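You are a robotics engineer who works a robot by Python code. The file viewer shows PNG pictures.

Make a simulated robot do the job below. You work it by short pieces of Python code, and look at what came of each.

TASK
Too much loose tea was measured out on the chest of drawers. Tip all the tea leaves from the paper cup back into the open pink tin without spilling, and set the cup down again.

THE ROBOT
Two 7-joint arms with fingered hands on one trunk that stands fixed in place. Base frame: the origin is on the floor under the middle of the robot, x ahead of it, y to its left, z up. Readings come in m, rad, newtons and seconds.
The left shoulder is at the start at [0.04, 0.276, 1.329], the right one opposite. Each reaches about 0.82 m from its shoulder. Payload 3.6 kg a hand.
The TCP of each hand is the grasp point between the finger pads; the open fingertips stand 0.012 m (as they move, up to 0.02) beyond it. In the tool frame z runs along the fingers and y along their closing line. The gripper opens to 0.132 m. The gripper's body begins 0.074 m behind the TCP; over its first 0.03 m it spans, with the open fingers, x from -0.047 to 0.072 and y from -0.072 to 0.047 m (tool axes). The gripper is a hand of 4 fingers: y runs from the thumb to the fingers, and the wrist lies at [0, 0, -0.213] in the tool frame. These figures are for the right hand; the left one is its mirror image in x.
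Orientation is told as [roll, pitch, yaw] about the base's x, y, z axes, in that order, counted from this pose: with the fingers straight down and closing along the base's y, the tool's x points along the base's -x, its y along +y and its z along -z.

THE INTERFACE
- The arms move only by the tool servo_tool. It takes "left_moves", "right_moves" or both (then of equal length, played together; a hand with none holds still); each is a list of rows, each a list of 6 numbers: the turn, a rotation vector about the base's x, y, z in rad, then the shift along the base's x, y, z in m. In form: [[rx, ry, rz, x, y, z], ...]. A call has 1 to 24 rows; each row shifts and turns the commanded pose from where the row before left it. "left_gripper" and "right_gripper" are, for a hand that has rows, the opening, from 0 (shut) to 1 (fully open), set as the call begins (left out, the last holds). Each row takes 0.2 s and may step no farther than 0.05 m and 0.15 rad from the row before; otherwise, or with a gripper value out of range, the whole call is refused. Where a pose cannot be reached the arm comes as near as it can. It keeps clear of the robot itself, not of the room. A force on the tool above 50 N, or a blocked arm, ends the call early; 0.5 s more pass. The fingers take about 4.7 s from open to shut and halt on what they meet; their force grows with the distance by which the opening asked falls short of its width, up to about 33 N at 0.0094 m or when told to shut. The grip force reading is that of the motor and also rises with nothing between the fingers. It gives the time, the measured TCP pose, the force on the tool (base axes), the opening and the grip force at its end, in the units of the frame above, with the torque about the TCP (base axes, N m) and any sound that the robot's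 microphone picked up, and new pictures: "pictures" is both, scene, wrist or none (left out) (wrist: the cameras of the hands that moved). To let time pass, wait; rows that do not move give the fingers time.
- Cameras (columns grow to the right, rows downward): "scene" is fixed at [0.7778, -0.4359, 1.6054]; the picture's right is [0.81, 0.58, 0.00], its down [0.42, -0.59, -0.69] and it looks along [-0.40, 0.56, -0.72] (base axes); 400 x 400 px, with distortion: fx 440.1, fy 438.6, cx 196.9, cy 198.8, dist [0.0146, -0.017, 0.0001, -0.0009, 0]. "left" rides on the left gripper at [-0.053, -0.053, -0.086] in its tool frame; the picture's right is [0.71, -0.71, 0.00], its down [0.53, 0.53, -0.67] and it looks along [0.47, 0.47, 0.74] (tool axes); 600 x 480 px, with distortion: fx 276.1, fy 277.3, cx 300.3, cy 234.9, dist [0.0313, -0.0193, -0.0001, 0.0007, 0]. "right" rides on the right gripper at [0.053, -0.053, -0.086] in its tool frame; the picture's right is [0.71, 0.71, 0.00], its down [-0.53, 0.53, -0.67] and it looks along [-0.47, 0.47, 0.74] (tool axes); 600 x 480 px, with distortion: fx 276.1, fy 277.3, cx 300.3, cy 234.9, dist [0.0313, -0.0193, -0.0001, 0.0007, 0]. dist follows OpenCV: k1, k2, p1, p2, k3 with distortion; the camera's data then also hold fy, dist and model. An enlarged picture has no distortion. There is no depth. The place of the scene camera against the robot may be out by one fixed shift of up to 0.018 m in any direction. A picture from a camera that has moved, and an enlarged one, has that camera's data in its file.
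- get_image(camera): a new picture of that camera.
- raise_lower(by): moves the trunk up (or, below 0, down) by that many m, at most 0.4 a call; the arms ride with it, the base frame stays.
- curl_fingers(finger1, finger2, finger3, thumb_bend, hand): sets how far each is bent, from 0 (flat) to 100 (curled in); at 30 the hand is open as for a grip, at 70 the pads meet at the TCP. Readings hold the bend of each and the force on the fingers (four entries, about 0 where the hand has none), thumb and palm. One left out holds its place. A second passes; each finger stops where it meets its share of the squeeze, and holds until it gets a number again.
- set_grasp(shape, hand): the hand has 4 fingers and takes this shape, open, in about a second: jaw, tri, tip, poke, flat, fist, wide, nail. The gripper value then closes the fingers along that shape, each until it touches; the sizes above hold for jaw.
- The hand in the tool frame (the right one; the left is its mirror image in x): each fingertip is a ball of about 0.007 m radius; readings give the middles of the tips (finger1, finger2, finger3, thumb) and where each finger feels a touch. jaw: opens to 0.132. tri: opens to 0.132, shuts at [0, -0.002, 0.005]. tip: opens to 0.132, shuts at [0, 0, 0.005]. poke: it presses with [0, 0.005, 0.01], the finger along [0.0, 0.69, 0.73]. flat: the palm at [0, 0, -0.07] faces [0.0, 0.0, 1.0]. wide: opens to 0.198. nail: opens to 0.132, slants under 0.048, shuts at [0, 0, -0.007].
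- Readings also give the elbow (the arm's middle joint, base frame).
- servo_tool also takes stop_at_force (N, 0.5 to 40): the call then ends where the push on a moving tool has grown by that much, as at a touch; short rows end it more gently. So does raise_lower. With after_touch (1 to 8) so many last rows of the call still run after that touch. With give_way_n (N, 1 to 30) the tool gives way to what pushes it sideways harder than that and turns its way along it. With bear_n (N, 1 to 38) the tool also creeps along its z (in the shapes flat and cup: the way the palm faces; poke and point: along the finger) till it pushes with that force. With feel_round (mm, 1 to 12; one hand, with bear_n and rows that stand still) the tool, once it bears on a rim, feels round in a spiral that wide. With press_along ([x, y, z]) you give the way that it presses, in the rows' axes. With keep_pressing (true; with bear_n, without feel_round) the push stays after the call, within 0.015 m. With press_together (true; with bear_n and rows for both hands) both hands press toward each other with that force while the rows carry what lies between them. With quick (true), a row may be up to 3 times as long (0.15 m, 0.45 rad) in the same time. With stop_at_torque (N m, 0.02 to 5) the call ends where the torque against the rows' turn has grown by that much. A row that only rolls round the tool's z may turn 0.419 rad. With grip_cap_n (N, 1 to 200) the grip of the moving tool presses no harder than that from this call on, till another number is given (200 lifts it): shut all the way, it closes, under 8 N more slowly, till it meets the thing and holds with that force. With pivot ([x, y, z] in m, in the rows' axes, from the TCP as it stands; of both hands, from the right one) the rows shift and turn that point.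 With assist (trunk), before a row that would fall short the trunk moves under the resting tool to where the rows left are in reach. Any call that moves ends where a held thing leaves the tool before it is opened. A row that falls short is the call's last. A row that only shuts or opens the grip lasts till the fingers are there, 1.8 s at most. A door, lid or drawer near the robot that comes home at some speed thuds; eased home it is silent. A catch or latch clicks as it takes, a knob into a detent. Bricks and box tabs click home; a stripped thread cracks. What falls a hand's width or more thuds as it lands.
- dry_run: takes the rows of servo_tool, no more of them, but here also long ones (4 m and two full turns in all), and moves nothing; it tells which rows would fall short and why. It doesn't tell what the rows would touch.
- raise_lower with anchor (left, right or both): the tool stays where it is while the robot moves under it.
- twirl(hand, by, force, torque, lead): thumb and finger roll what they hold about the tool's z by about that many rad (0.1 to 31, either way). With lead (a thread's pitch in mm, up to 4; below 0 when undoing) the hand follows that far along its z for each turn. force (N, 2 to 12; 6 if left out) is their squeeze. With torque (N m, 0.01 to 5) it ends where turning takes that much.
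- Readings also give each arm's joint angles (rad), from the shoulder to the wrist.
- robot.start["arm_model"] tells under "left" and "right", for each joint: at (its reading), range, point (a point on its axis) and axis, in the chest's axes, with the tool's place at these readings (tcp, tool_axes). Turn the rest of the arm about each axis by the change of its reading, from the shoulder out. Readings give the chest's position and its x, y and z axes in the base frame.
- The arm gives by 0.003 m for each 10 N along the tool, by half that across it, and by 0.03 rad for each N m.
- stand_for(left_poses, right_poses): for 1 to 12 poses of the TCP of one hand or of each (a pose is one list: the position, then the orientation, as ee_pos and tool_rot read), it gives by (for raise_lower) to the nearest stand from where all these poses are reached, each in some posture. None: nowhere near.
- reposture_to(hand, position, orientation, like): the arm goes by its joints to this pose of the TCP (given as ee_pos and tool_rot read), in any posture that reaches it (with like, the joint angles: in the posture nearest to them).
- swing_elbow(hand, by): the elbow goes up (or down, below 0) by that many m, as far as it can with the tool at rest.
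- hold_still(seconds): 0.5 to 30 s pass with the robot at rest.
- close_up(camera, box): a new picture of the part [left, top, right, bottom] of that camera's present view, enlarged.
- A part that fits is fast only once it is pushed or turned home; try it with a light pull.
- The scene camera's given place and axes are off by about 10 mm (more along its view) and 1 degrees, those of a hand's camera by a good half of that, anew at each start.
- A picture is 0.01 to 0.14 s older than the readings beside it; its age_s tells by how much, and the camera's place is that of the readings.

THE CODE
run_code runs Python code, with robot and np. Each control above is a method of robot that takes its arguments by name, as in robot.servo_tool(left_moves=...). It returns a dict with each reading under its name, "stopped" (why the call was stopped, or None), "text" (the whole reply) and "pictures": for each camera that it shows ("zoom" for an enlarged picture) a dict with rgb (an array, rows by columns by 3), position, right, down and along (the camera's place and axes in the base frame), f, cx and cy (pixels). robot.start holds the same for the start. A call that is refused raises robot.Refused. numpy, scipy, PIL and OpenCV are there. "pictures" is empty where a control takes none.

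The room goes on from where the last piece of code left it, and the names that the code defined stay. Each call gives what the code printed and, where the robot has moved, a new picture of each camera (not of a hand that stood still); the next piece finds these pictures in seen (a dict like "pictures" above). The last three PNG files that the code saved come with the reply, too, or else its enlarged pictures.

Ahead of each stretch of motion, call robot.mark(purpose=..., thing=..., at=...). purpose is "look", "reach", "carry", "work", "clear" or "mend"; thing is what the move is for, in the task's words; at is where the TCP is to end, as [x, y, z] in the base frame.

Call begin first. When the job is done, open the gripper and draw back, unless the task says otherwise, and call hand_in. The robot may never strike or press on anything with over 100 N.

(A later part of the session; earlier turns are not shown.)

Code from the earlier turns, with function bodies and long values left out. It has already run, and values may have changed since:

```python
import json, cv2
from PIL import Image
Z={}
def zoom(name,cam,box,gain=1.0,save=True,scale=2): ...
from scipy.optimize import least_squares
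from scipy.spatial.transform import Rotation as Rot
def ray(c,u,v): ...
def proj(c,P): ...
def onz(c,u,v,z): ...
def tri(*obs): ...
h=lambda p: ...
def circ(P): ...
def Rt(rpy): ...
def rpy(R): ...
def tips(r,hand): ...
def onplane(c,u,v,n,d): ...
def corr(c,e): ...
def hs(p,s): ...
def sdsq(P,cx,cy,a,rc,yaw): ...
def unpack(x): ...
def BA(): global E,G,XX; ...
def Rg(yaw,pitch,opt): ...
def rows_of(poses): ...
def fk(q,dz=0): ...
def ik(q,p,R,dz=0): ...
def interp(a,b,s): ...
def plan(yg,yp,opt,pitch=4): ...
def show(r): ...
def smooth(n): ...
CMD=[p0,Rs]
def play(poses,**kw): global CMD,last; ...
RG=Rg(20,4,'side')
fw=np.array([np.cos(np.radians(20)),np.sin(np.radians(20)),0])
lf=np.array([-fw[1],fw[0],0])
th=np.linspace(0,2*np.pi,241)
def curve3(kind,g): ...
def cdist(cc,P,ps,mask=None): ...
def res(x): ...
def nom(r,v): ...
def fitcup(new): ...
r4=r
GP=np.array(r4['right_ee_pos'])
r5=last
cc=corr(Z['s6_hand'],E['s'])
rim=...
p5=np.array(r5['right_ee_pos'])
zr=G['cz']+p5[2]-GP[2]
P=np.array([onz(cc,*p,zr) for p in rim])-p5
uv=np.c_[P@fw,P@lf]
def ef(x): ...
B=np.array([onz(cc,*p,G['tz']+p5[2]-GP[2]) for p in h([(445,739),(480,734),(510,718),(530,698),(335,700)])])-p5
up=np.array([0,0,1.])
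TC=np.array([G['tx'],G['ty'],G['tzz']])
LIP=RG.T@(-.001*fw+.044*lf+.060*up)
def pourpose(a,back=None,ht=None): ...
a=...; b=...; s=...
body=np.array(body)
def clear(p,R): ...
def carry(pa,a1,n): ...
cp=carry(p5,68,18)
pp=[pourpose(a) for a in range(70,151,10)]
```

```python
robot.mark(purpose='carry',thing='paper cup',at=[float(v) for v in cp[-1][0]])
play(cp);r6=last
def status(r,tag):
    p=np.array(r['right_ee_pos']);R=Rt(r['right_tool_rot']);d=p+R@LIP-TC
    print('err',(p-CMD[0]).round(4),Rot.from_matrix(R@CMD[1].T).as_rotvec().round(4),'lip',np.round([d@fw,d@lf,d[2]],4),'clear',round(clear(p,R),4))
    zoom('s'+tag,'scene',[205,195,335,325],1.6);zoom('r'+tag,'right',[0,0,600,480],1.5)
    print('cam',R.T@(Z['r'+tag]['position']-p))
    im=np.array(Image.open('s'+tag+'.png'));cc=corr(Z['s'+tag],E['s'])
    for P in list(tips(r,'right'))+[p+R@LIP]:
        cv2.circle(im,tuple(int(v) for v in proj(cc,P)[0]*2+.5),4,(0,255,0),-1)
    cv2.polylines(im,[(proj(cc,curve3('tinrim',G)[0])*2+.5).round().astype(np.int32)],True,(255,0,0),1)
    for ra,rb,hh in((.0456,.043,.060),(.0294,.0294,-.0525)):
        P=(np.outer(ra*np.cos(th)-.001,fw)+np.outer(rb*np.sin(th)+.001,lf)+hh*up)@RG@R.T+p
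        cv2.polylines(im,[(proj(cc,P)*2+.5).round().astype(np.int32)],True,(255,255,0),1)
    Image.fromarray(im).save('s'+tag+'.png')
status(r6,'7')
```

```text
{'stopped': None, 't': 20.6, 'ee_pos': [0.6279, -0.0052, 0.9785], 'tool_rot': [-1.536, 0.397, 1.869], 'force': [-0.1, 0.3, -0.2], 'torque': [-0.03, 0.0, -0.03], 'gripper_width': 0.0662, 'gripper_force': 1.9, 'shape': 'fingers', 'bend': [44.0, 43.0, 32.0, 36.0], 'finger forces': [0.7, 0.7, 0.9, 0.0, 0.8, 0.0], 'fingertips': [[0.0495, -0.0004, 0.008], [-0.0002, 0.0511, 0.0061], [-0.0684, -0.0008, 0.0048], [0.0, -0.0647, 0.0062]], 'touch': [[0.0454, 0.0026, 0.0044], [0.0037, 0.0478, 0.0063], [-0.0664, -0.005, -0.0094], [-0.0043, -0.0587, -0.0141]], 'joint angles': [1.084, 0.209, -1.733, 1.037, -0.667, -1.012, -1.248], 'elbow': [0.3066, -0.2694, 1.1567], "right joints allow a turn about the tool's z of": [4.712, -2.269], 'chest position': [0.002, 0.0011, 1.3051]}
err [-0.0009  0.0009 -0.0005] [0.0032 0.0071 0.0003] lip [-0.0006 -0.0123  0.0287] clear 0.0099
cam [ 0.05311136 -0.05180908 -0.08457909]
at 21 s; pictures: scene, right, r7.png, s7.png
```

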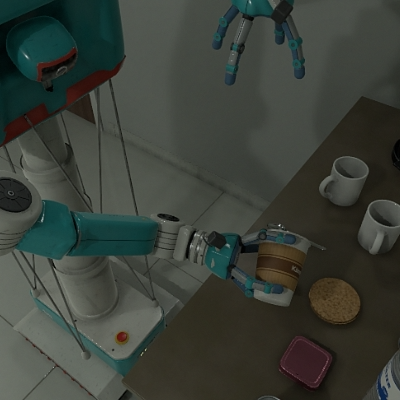

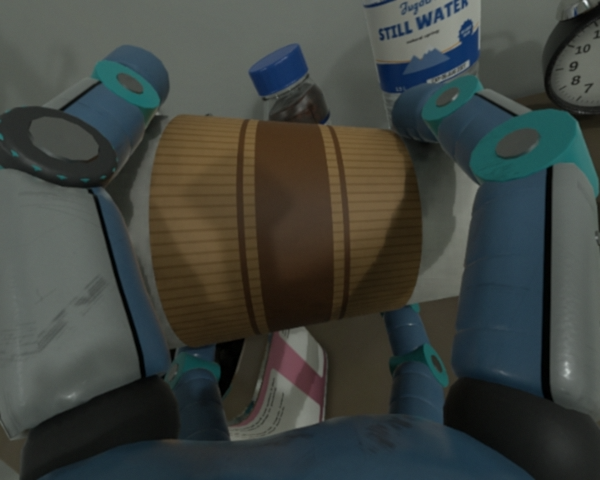

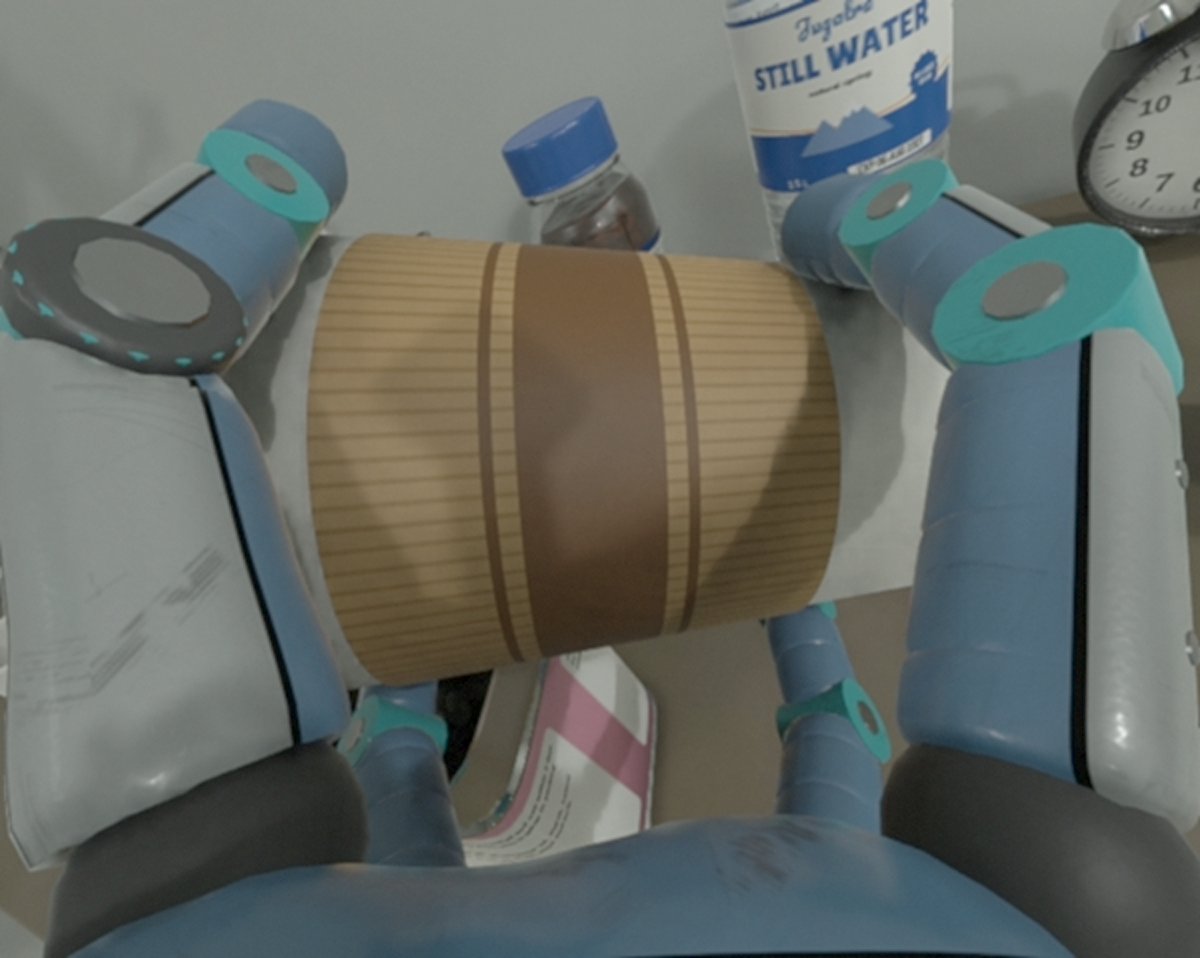

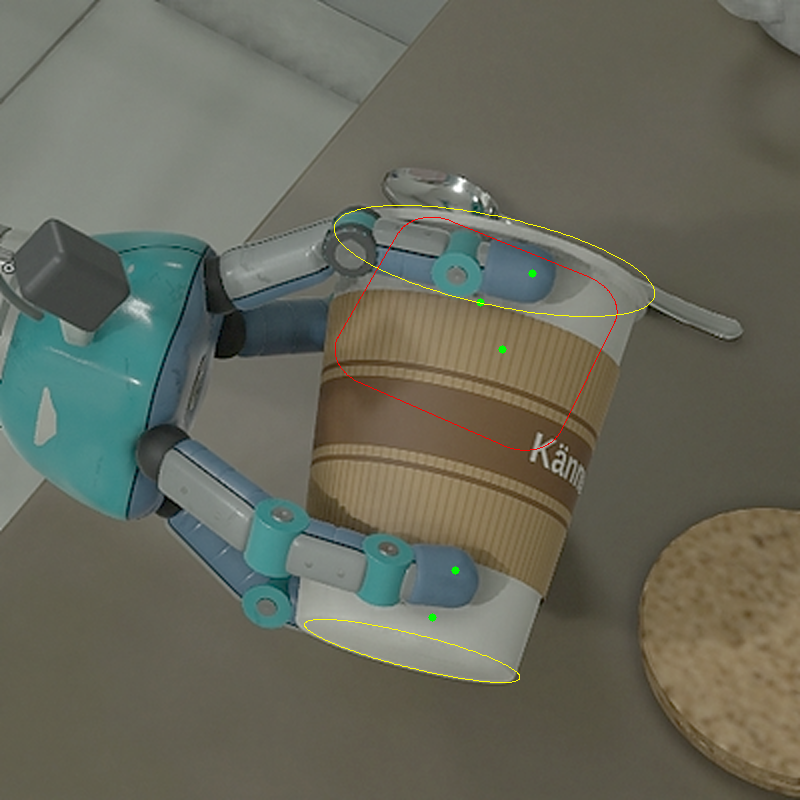

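```python
def handover(tag,r,box=[130,280,380,480]):
    zoom('h'+tag,'right',box,1.6)
    im=np.array(Image.open('h'+tag+'.png'));cc=corr(Z['h'+tag],E['r'])
    for k in('tinrim','tinbot'):
        cv2.polylines(im,[(proj(cc,curve3(k,G)[0])*2+.5).round().astype(np.int32)],True,(255,0,0),1)
    for P in list(unpack(XX)[2][2:5])+[np.array(r['right_ee_pos'])+Rt(r['right_tool_rot'])@LIP]:
        cv2.circle(im,tuple(int(v) for v in proj(cc,P)[0]*2+.5),4,(0,255,0),-1)
    Image.fromarray(im).save('h'+tag+'.png')
handover('7',r6)
```

```text
at 21 s; pictures: h7.png
```

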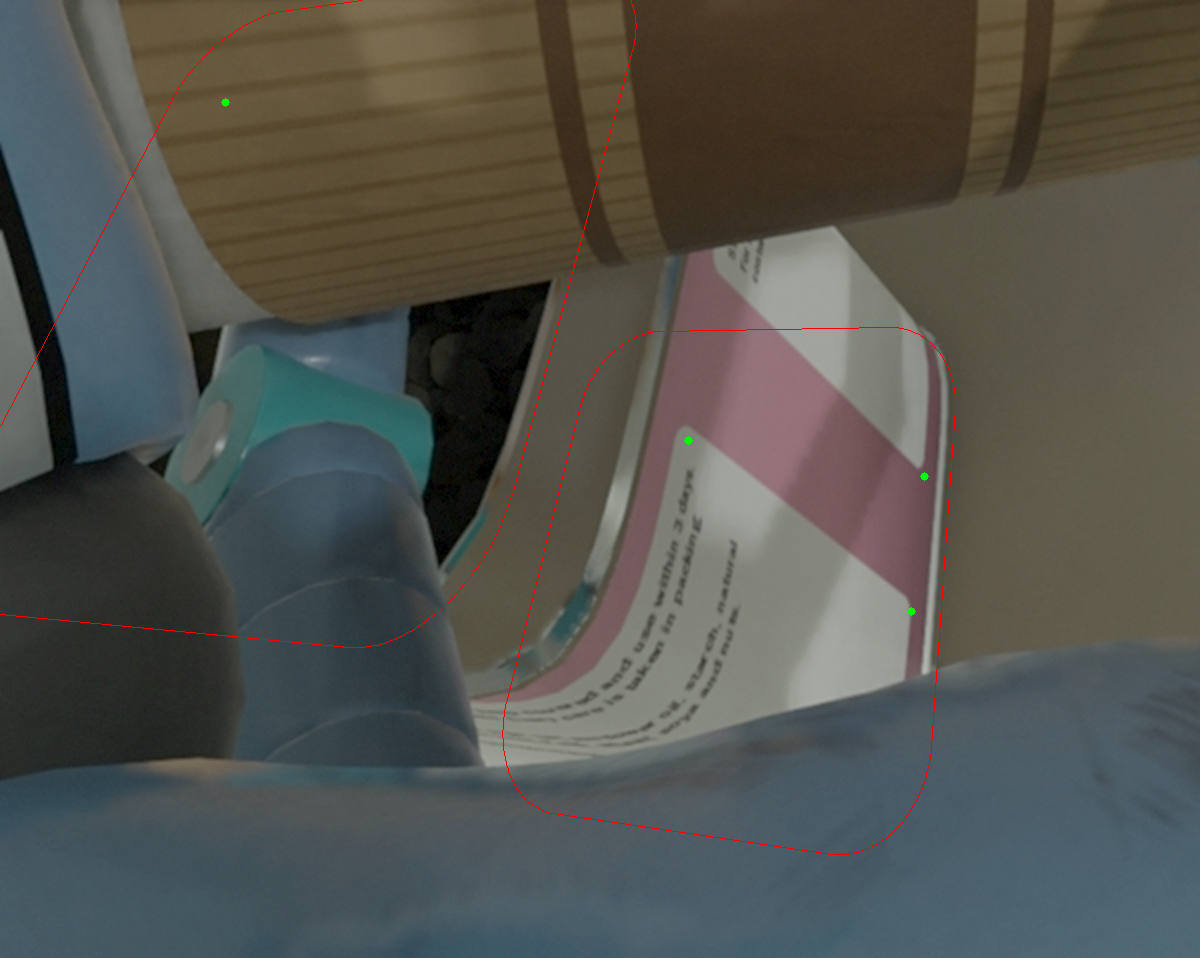

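```python
robot.mark(purpose='work',thing='tea leaves from the paper cup into the pink tin',at=[float(v) for v in pourpose(145)[0]])
s=np.linspace(0,1,25)[1:];ang=68+32*(1.35*s-.35*s*s)
play([pourpose(a) for a in ang]);r7=last
status(r7,'8');handover('8',r7)
print([l for l in r7['text'].split('\n') if not l.startswith(('left','right'))])
```

```text
{'stopped': None, 't': 26.3, 'ee_pos': [0.6206, 0.0152, 1.0049], 'tool_rot': [-1.586, 0.955, 1.838], 'force': [-0.2, 0.0, -0.4], 'torque': [-0.02, 0.01, -0.03], 'gripper_width': 0.0662, 'gripper_force': 1.9, 'shape': 'fingers', 'bend': [44.0, 43.0, 32.0, 36.0], 'finger forces': [0.7, 0.9, 0.7, 0.0, 0.7, 0.0], 'fingertips': [[0.0495, -0.0004, 0.008], [-0.0002, 0.0511, 0.0061], [-0.0684, -0.0008, 0.0048], [0.0, -0.0647, 0.0062]], 'touch': [[0.0456, 0.0037, 0.0033], [0.0022, 0.0466, 0.0058], [-0.0659, -0.0048, -0.0094], [-0.0048, -0.0595, -0.0146]], 'joint angles': [1.204, 0.175, -1.866, 1.093, -0.529, -1.131, -1.77], 'elbow': [0.3219, -0.2509, 1.1838], "right joints allow a turn about the tool's z of": [5.236, -1.571], 'chest position': [0.0017, -0.0003, 1.3033]}
err [-0.0006  0.0005 -0.0007] [ 0.0034  0.0044 -0.0006] lip [-0.0005 -0.0111  0.0195] clear 0.0052
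cam [ 0.05344438 -0.0523379  -0.08594505]
['t: 26.3', 'trunk travel left (down, up): [-0.582, 0.094]', 'chest position: [0.0017, -0.0003, 1.3033]', 'chest axes: [[1.0, 0.0, -0.0032], [0.0, 1.0, 0.0], [0.0032, 0.0, 1.0]]']
at 26 s; pictures: scene, right, r8.png, s8.png, h8.png
```

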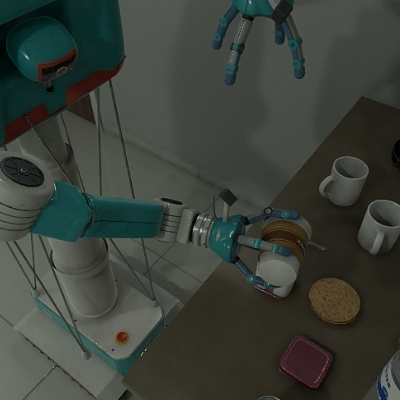

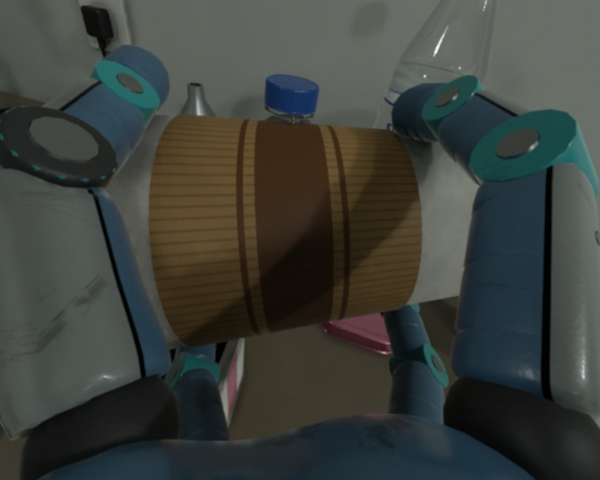

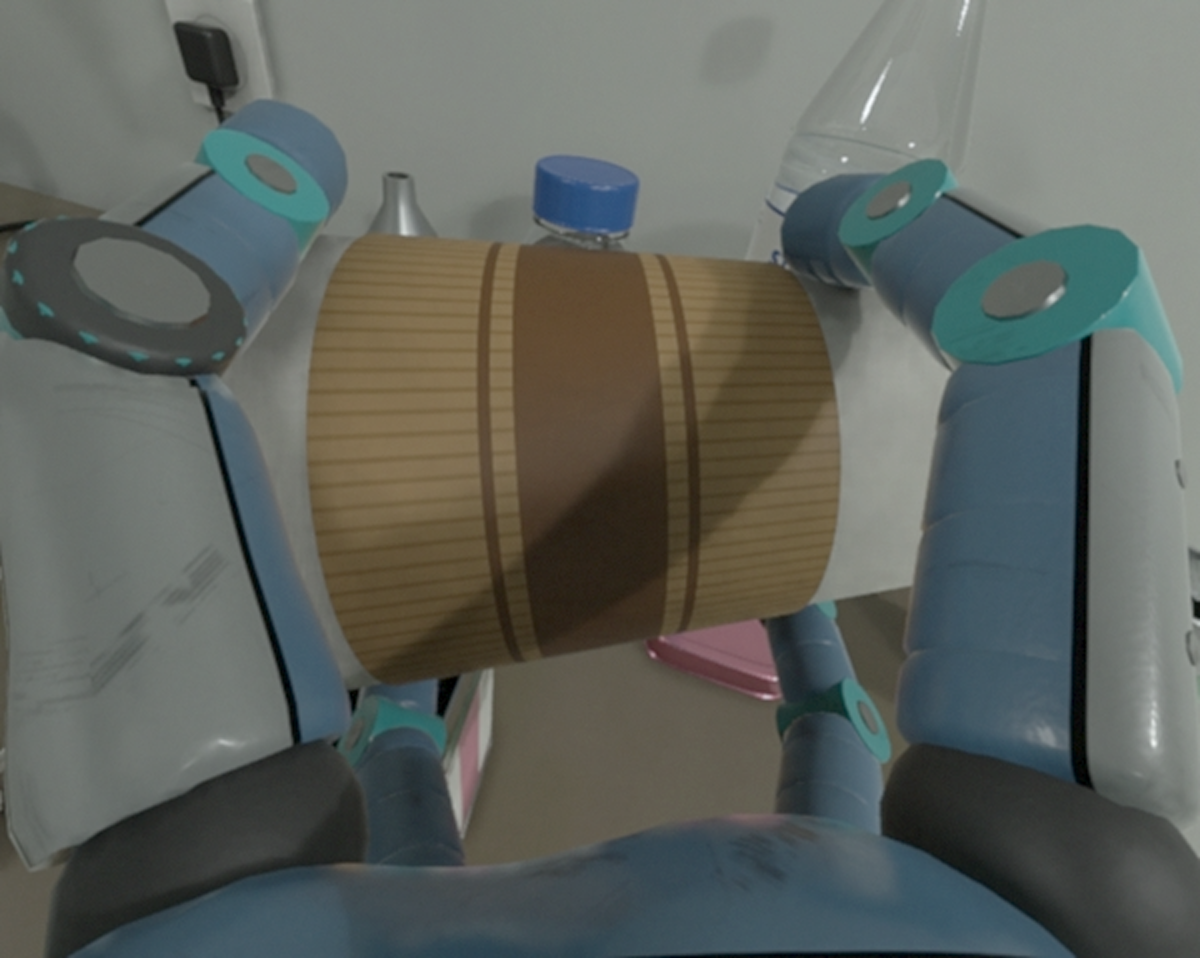

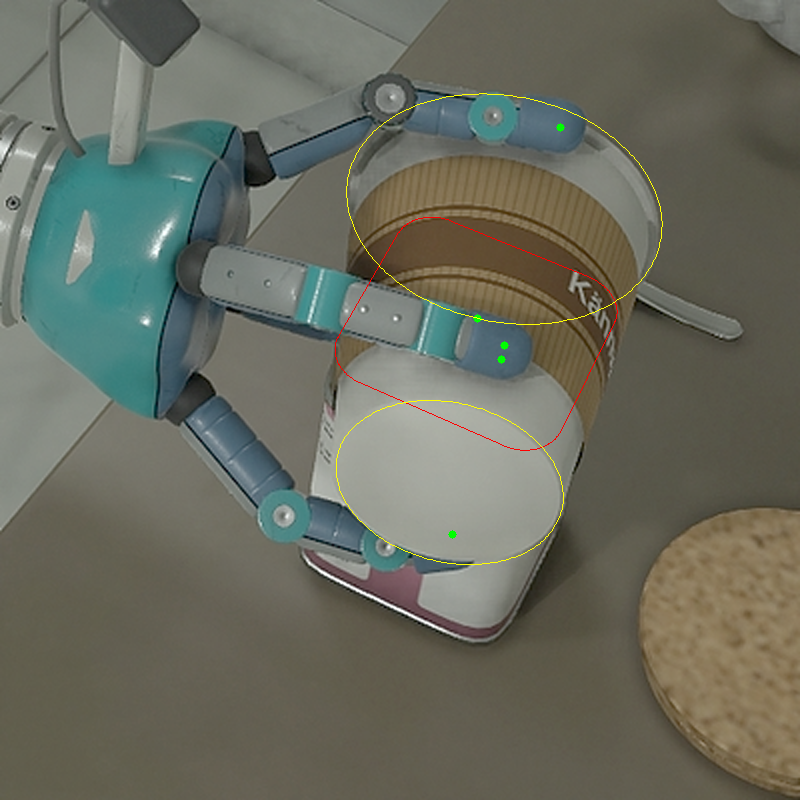

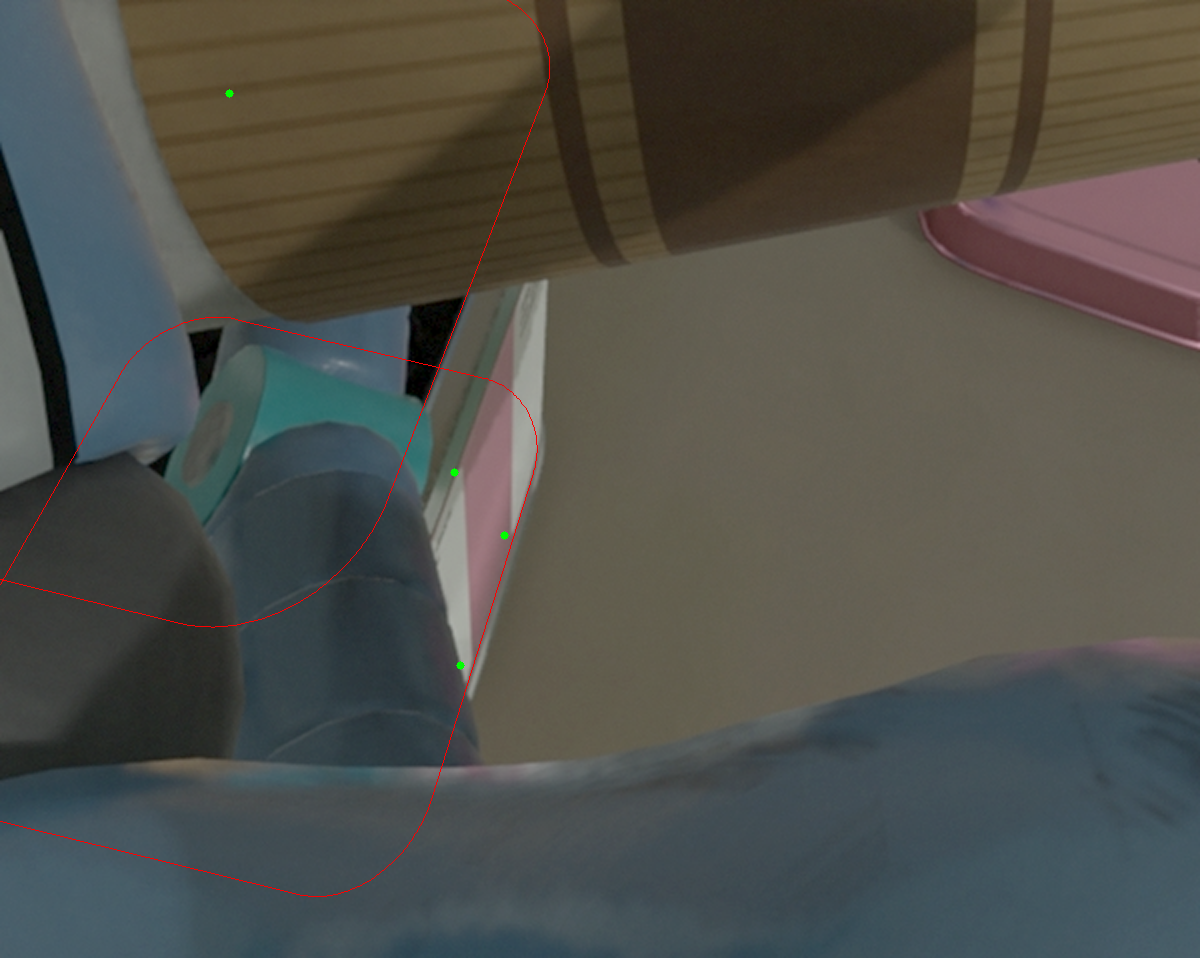

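```python
for a0,a1 in((100,115),(115,131)):
    r=play([pourpose(a) for a in np.linspace(a0,a1,25)[1:]])
    print([l for l in r['text'].split('\n') if not l.startswith(('left','right','chest','trunk'))])
    e=np.array(r['right_ee_pos'])-CMD[0];print(e.round(4))
    if r['stopped'] or np.linalg.norm(e)>.004: break
r8=last
status(r8,'9')
```

```text
{'stopped': None, 't': 31.7, 'ee_pos': [0.6168, 0.0302, 1.0114], 'tool_rot': [-1.641, 1.219, 1.79], 'force': [0.2, -0.2, -0.4], 'torque': [0.01, 0.02, 0.0], 'gripper_width': 0.0662, 'gripper_force': 1.0, 'shape': 'fingers', 'bend': [44.0, 43.0, 32.0, 36.0], 'finger forces': [0.7, 0.8, 0.8, 0.0, 0.9, 0.0], 'fingertips': [[0.0495, -0.0004, 0.008], [-0.0002, 0.0511, 0.0061], [-0.0684, -0.0008, 0.0048], [0.0, -0.0647, 0.0062]], 'touch': [[0.0446, 0.0043, 0.0037], [0.0029, 0.0476, 0.0065], [-0.0667, -0.0054, -0.0091], [-0.0045, -0.059, -0.0141]], 'joint angles': [1.25, 0.133, -1.918, 1.086, -0.473, -1.168, -2.012], 'elbow': [0.3224, -0.2357, 1.1943], "right joints allow a turn about the tool's z of": [5.585, -1.396], 'chest position': [0.0018, -0.0003, 1.3033]}
['t: 31.7']
[ 0.0011  0.0005 -0.0029]
{'stopped': None, 't': 36.8, 'ee_pos': [0.6079, 0.0498, 1.0185], 'tool_rot': [-2.125, 1.487, 1.315], 'force': [0.1, -0.5, -0.8], 'torque': [-0.01, -0.03, 0.01], 'gripper_width': 0.0662, 'gripper_force': 1.6, 'shape': 'fingers', 'bend': [44.0, 43.0, 32.0, 36.0], 'finger forces': [0.7, 0.8, 0.9, 0.2, 0.7, 0.0], 'fingertips': [[0.0495, -0.0004, 0.008], [-0.0002, 0.0511, 0.0061], [-0.0684, -0.0008, 0.0048], [0.0, -0.0647, 0.0062]], 'touch': [[0.0452, 0.0043, 0.0034], [0.0029, 0.0471, 0.0068], [-0.0669, -0.0054, -0.0089], [-0.0051, -0.0585, -0.0143]], 'joint angles': [1.292, 0.075, -1.979, 1.066, -0.419, -1.206, -2.26], 'elbow': [0.3215, -0.2157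, 1.2026], "right joints allow a turn about the tool's z of": [5.76, -1.047], 'chest position': [0.0017, -0.0003, 1.3033]}
['t: 36.8']
[-0.0009  0.0011 -0.0009]
err [-0.0009  0.0011 -0.0009] [-0.0002  0.0017  0.0005] lip [-0.0006 -0.0095  0.0141] clear 0.0055
cam [ 0.0538593  -0.05164103 -0.08503587]
at 37 s; pictures: scene, right, r9.png, s9.png
```

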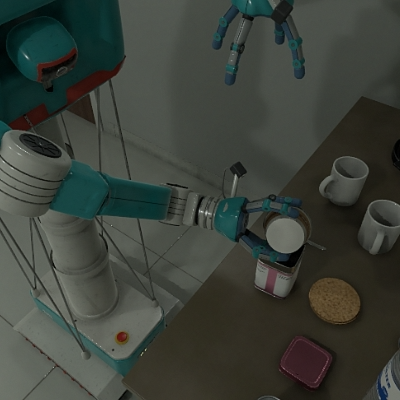

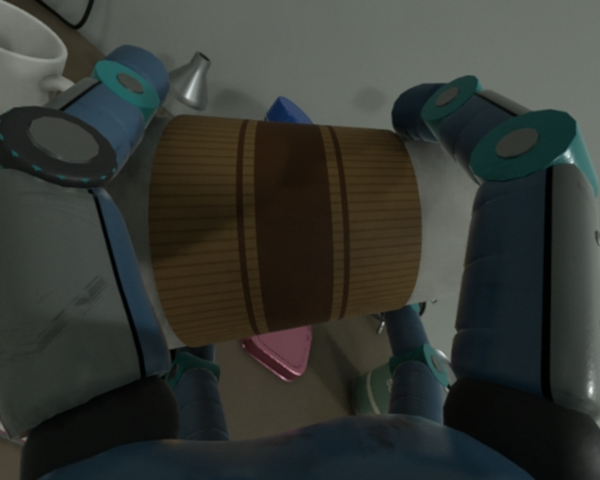

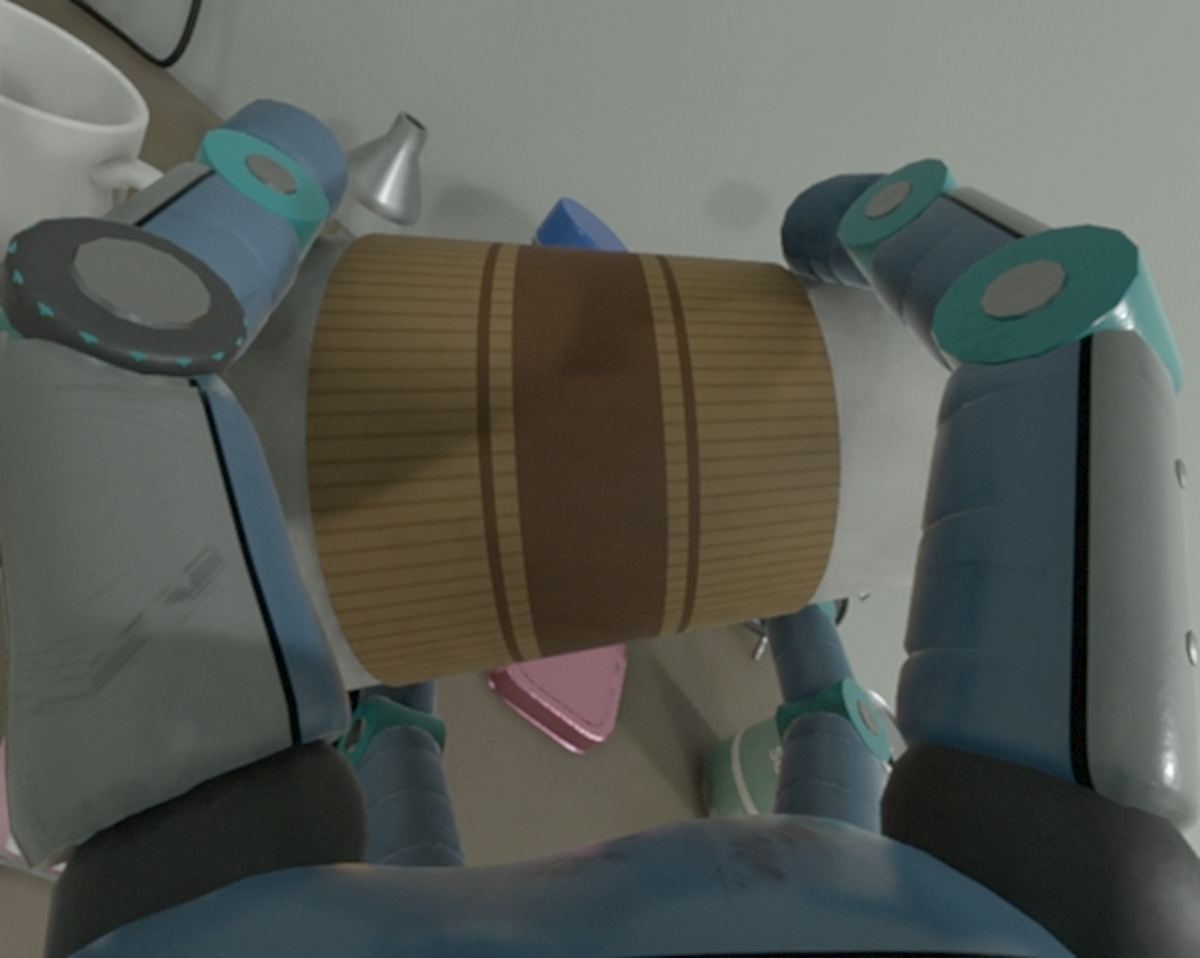

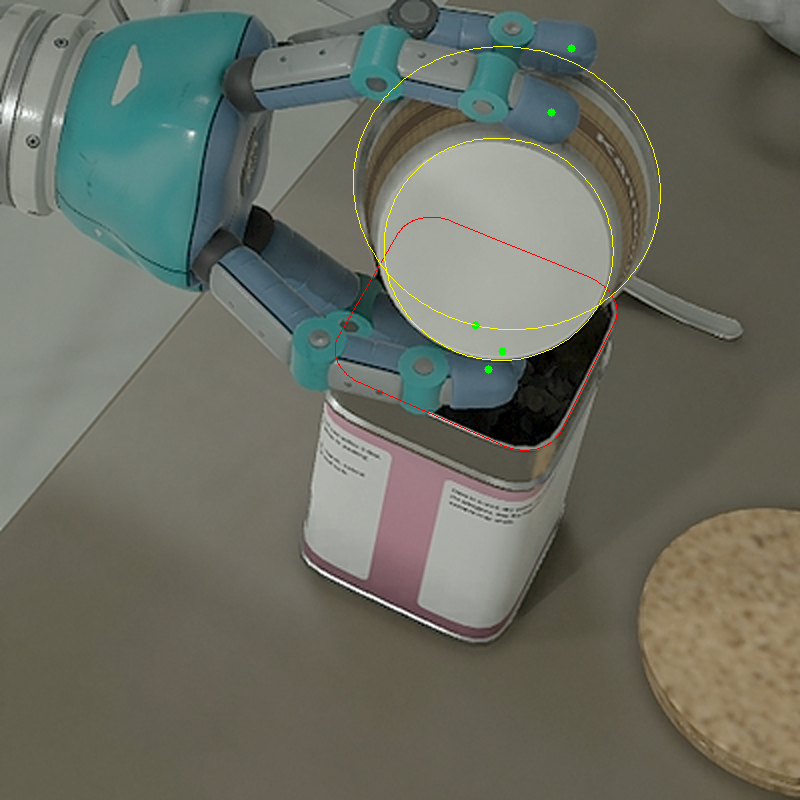

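```python
ps=[pourpose(a) for a in np.linspace(131,148,17)[1:]]
r9=play(ps+[ps[-1]]*5)
print([l for l in r9['text'].split('\n') if not l.startswith(('left','right','chest','trunk'))])
status(r9,'10')
zoom('s_tin3','scene',[243,226,318,301],2.0)
zoom('l2','left',[100,0,350,200],1.6);
```

```text
{'stopped': None, 't': 41.1, 'ee_pos': [0.6019, 0.0719, 1.0187], 'tool_rot': [1.816, 1.342, -1.024], 'force': [-0.4, -0.7, 0.1], 'mean force': [-0.03, 0.2, 0.15], 'torque': [-0.01, 0.0, 0.0], 'gripper_width': 0.0662, 'gripper_force': 1.2, 'shape': 'fingers', 'bend': [44.0, 43.0, 32.0, 36.0], 'finger forces': [0.7, 0.8, 0.8, 0.0, 0.7, 0.0], 'fingertips': [[0.0495, -0.0004, 0.008], [-0.0002, 0.0511, 0.0061], [-0.0684, -0.0008, 0.0048], [0.0, -0.0647, 0.0062]], 'touch': [[0.0453, 0.003, 0.0044], [0.003, 0.0471, 0.0062], [-0.0647, -0.0052, -0.0092], [-0.0053, -0.0589, -0.014]], 'joint angles': [1.323, -0.002, -2.046, 1.011, -0.361, -1.218, -2.515], 'elbow': [0.318, -0.1915, 1.2038], "right joints allow a turn about the tool's z of": [6.109, -0.524], 'chest position': [0.0017, -0.0003, 1.3033]}
['t: 41.1']
err [ 0.0015  0.0001 -0.0014] [ 0.0022  0.005  -0.0041] lip [ 0.0011 -0.0084  0.0126] clear 0.0072
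cam [ 0.0516009  -0.05329385 -0.08773331]
at 41 s; pictures: scene, right, s10.png, s_tin3.png, l2.png
```

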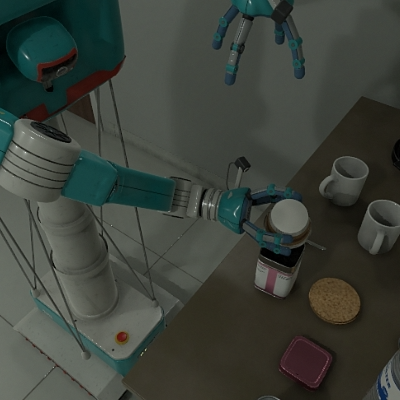

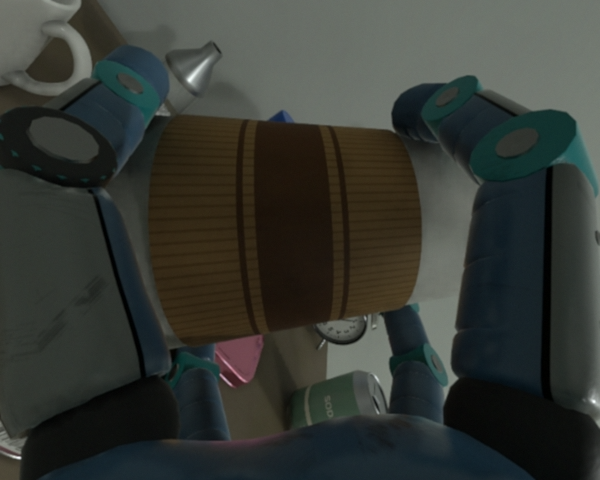

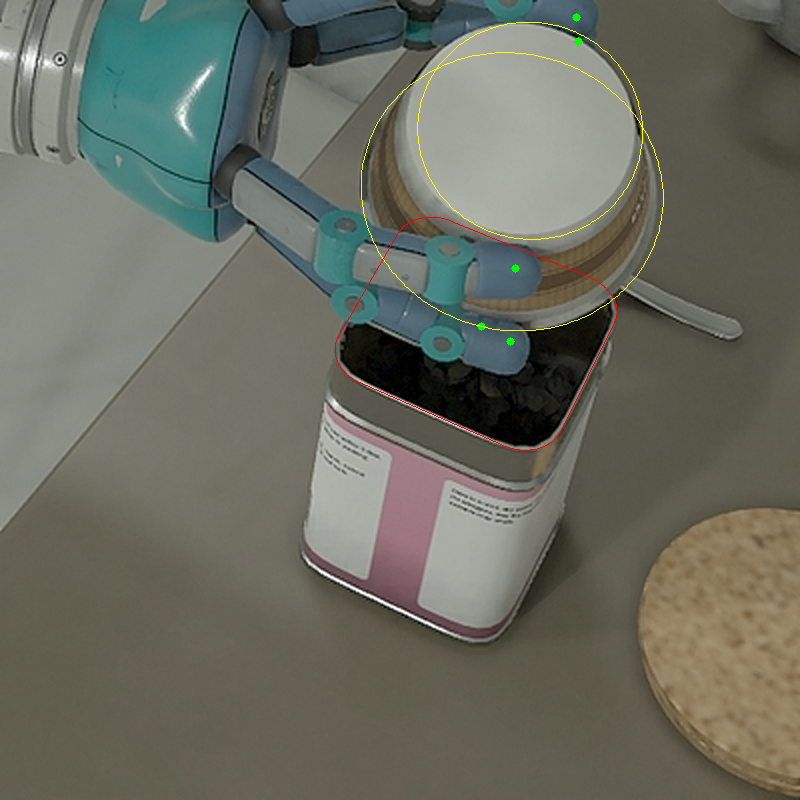

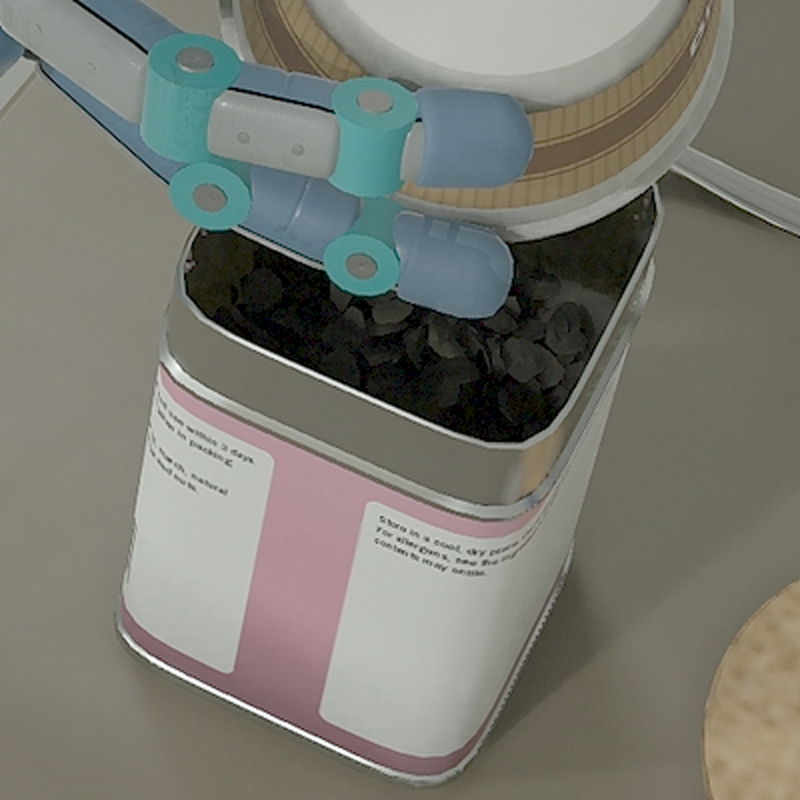

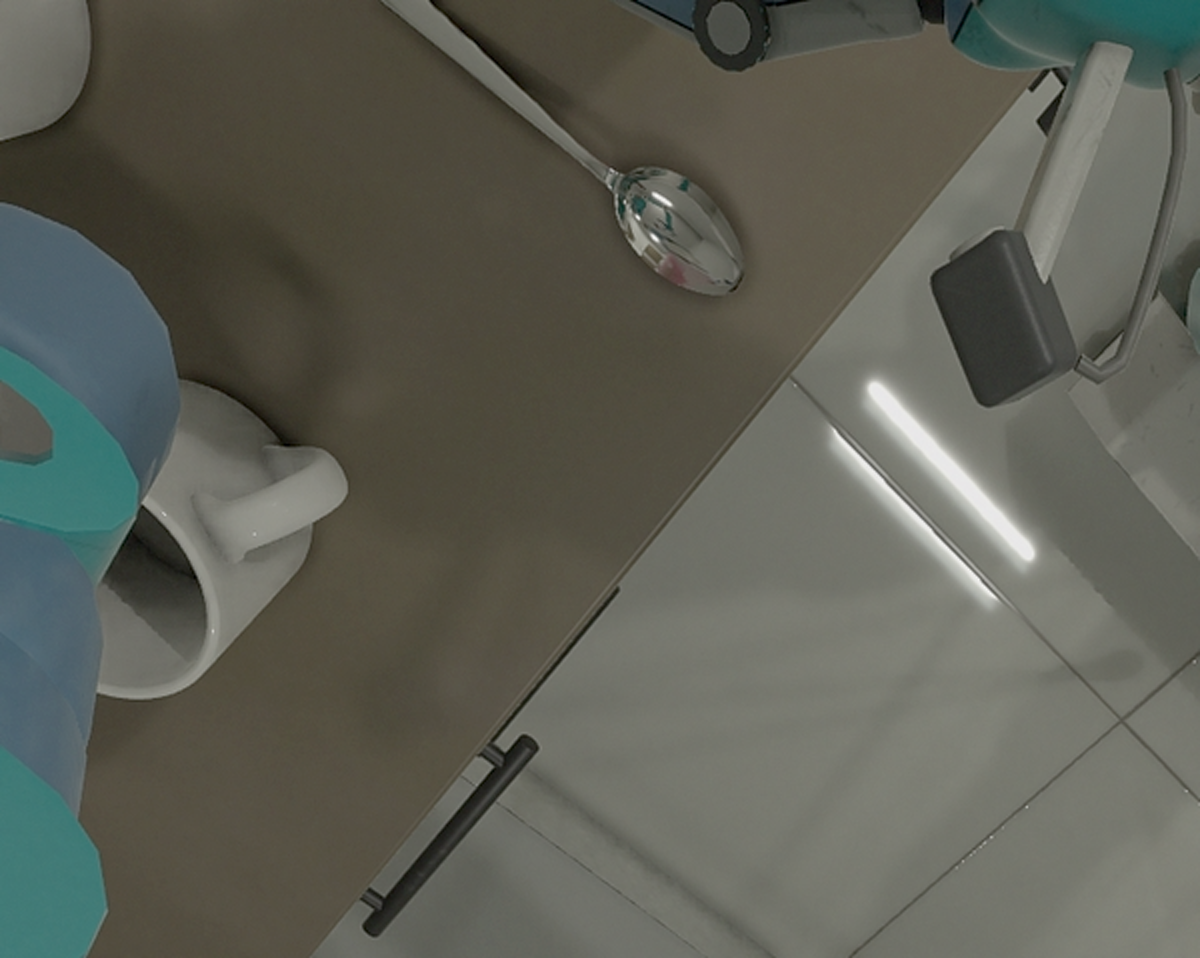

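```python
w=np.r_[.25,.55,.85,np.ones(16),.9,.7,.5,.3,.1];s=np.cumsum(w)/w.sum();ang=148*(1-s)
hover=GP+[0,0,.018]
L0=CMD[0]+CMD[1]@LIP;L1=hover+RG@LIP
ss=lambda x:(1-np.cos(np.pi*np.clip(x,0,1)))/2
back=[]
for i,a in enumerate(ang):
    R=Rot.from_rotvec(-fw*np.radians(a)).as_matrix()@RG
    L=L0+(L1-L0)*ss((i-8)/15)+up*.032*ss((i+1)/7)*(1-ss((i-15)/8))
    back.append((L-R@LIP,R))
cl=[round(clear(*p),3) for p in back];print(cl)
low=[round(float(((body[:,:3]@R.T+p)[:,2]-body[:,3]).min()-G['tz']),3) for p,R in back];print(low)
rw=np.array(rows_of([tuple(CMD)]+back));print(np.linalg.norm(rw[:,:3],axis=1).max(),np.linalg.norm(rw[:,3:],axis=1).max())
d=robot.dry_run(right_moves=rw.tolist())['text'];print(d)
if min(cl)>.008 and min(low)>.012 and 'every row' in d:
    robot.mark(purpose='carry',thing='paper cup',at=[float(v) for v in GP])
    r10=play(back)
    zoom('s_cup3','scene',[155,305,245,395],2.0)
    zoom('s_all3','scene',[200,170,380,350],1.7)
    zoom('r11','right',[0,0,600,480],1.5)
```

```text
[0.01, 0.014, 0.019, 0.025, 0.03, 0.033, 0.033, 0.032, 0.03, 0.029, 0.028, 0.028, 0.029, 0.036, 0.049, 0.065, 0.083, 0.101, 0.117, 0.132, 0.145, 0.154, 0.161, 0.163]
[0.122, 0.126, 0.131, 0.137, 0.142, 0.145, 0.145, 0.144, 0.143, 0.142, 0.132, 0.12, 0.109, 0.098, 0.089, 0.08, 0.071, 0.062, 0.05, 0.039, 0.031, 0.024, 0.02, 0.019]
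0.1281929177643482 0.02217582049677475
every row is in reach
right fingertips at the last pose, as now bent (base frame): [[0.614, -0.217, 0.854], [0.588, -0.151, 0.853], [0.588, -0.137, 0.937], [0.622, -0.226, 0.935]]
{'stopped': None, 't': 46.2, 'ee_pos': [0.5981, -0.1868, 0.8893], 'tool_rot': [-1.466, -0.781, 1.853], 'force': [-0.1, 2.0, -0.1], 'torque': [-0.01, 0.02, 0.02], 'gripper_width': 0.0662, 'gripper_force': 1.7, 'shape': 'fingers', 'bend': [44.0, 43.0, 32.0, 36.0], 'finger forces': [0.7, 0.9, 0.8, 0.0, 0.8, 0.0], 'fingertips': [[0.0495, -0.0004, 0.008], [-0.0002, 0.0511, 0.0061], [-0.0684, -0.0008, 0.0048], [0.0, -0.0647, 0.0062]], 'touch': [[0.045, 0.0038, 0.004], [0.0049, 0.0465, 0.0052], [-0.0652, -0.005, -0.0086], [-0.0047, -0.0591, -0.0136]], 'joint angles': [0.775, 0.562, -1.592, 1.089, -1.251, -0.834, 0.272], 'elbow': [0.2493, -0.399, 1.1147], "right joints allow a turn about the tool's z of": [2.793, -3.665], 'chest position': [0.0016, -0.0004, 1.3033]}
at 46 s; pictures: scene, right, s_cup3.png, s_all3.png, r11.png
```

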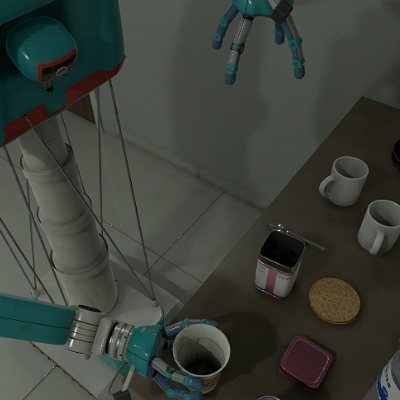

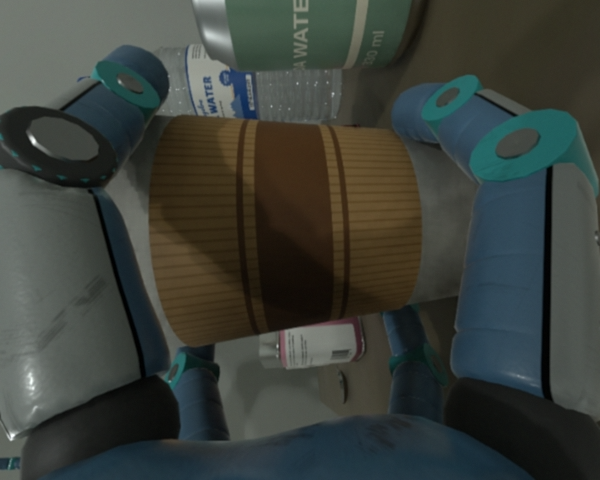

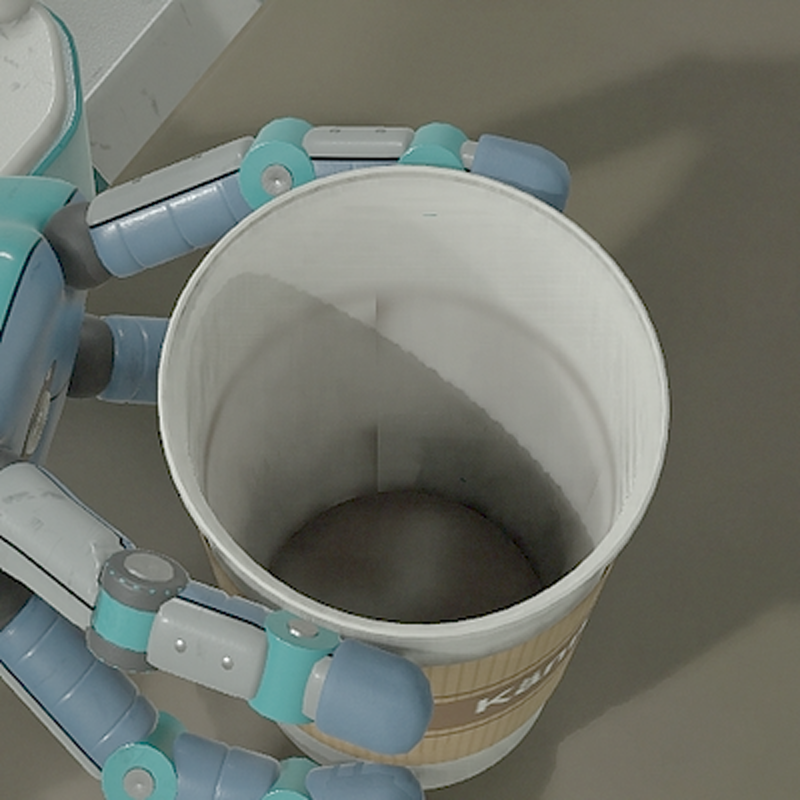

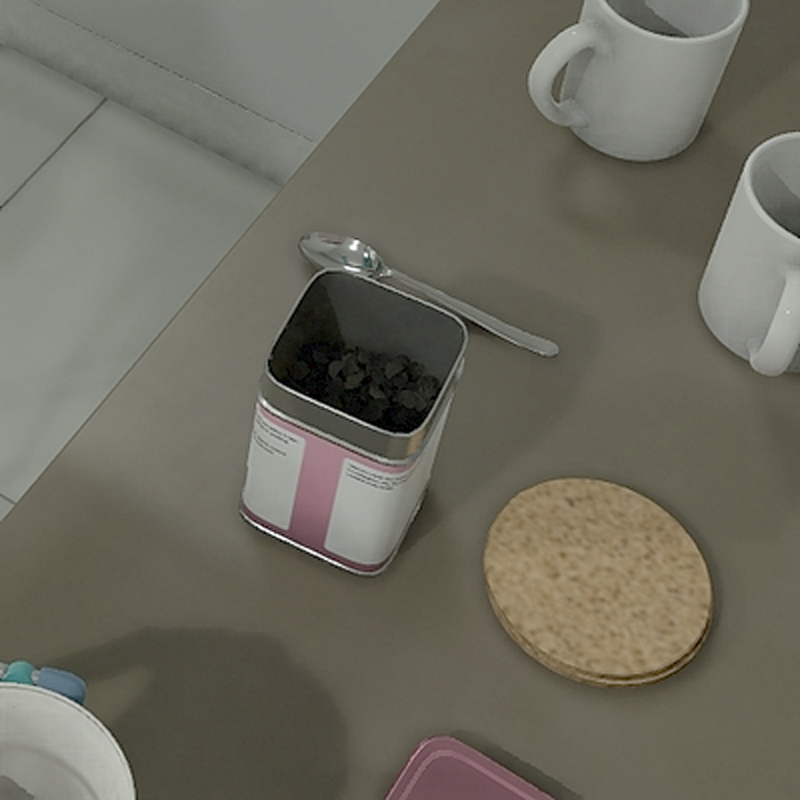

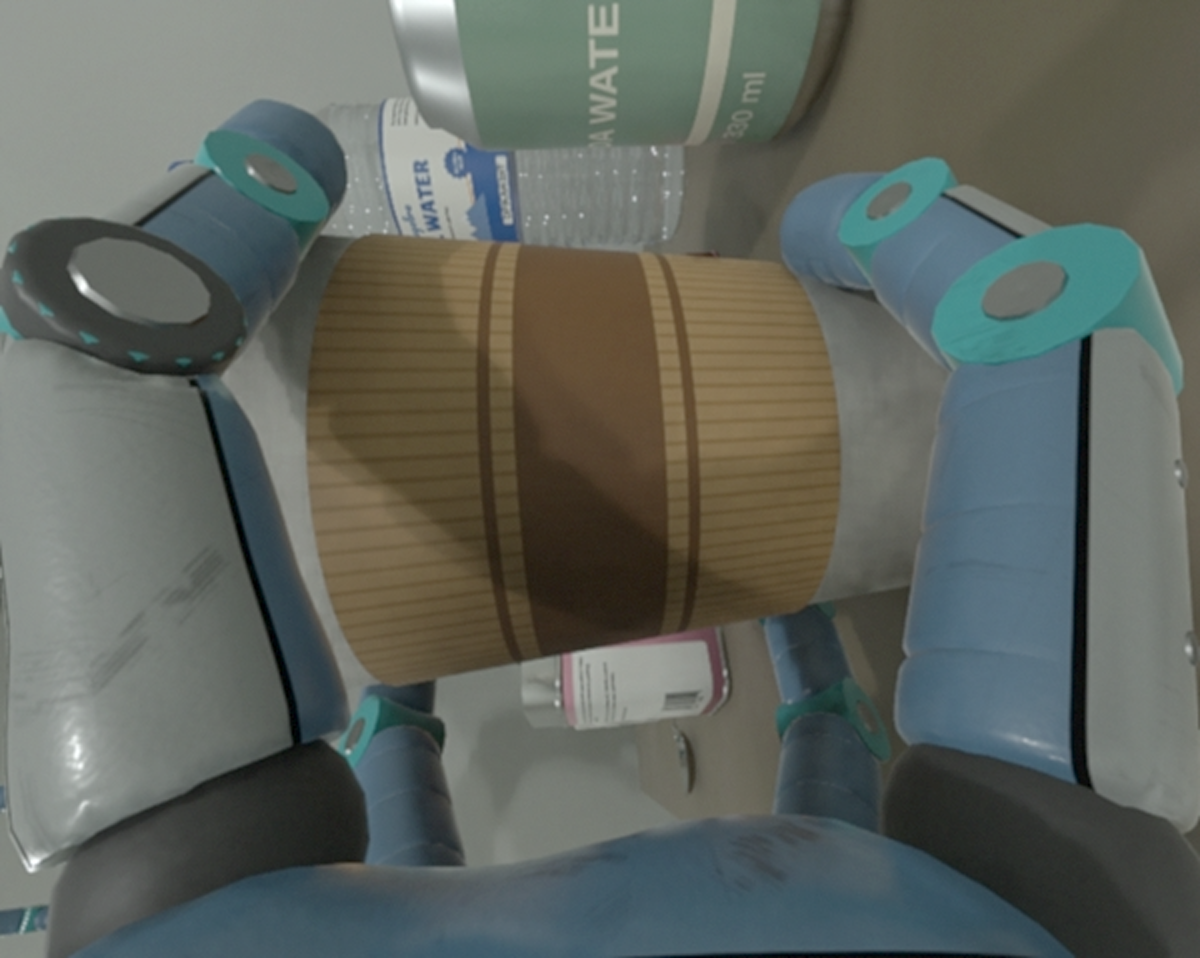

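```python
a=CMD[0].copy();b=GP+[0,0,-.0005]
r11=play([(a+(b-a)*s,RG) for s in (.15,.38,.6,.76,.87,.94,1)],stop_at_force=2)
zoom('s_cup4','scene',[150,300,250,400],1.6)
zoom('r12','right',[0,0,600,480],1.4);print(Z['r12']['position'],Z['r5']['position'])
```

```text
{'stopped': None, 't': 48.1, 'ee_pos': [0.5973, -0.1872, 0.8684], 'tool_rot': [-1.468, -0.781, 1.851], 'force': [0.2, 1.2, 0.0], 'torque': [0.0, -0.05, -0.01], 'gripper_width': 0.0655, 'gripper_force': 1.1, 'shape': 'fingers', 'bend': [44.0, 43.0, 32.0, 36.0], 'finger forces': [0.6, 0.8, 0.5, 0.0, 0.7, 0.0], 'fingertips': [[0.0482, 0.0003, 0.0074], [-0.0002, 0.0511, 0.0061], [-0.0684, -0.0008, 0.0048], [0.0, -0.0647, 0.0062]], 'touch': [[0.0449, 0.0037, 0.0038], [0.0024, 0.0461, 0.0056], [-0.0659, -0.0051, -0.0096], [-0.0045, -0.0589, -0.013]], 'joint angles': [0.759, 0.497, -1.611, 0.96, -1.312, -0.843, 0.363], 'elbow': [0.2477, -0.3823, 1.1038], "right joints allow a turn about the tool's z of": [2.618, -3.491], 'chest position': [0.0015, -0.0003, 1.3033]}
[ 0.543  -0.2879  0.8754] [ 0.5417 -0.2863  0.8764]
at 48 s; pictures: scene, right, s_cup4.png, r12.png
```

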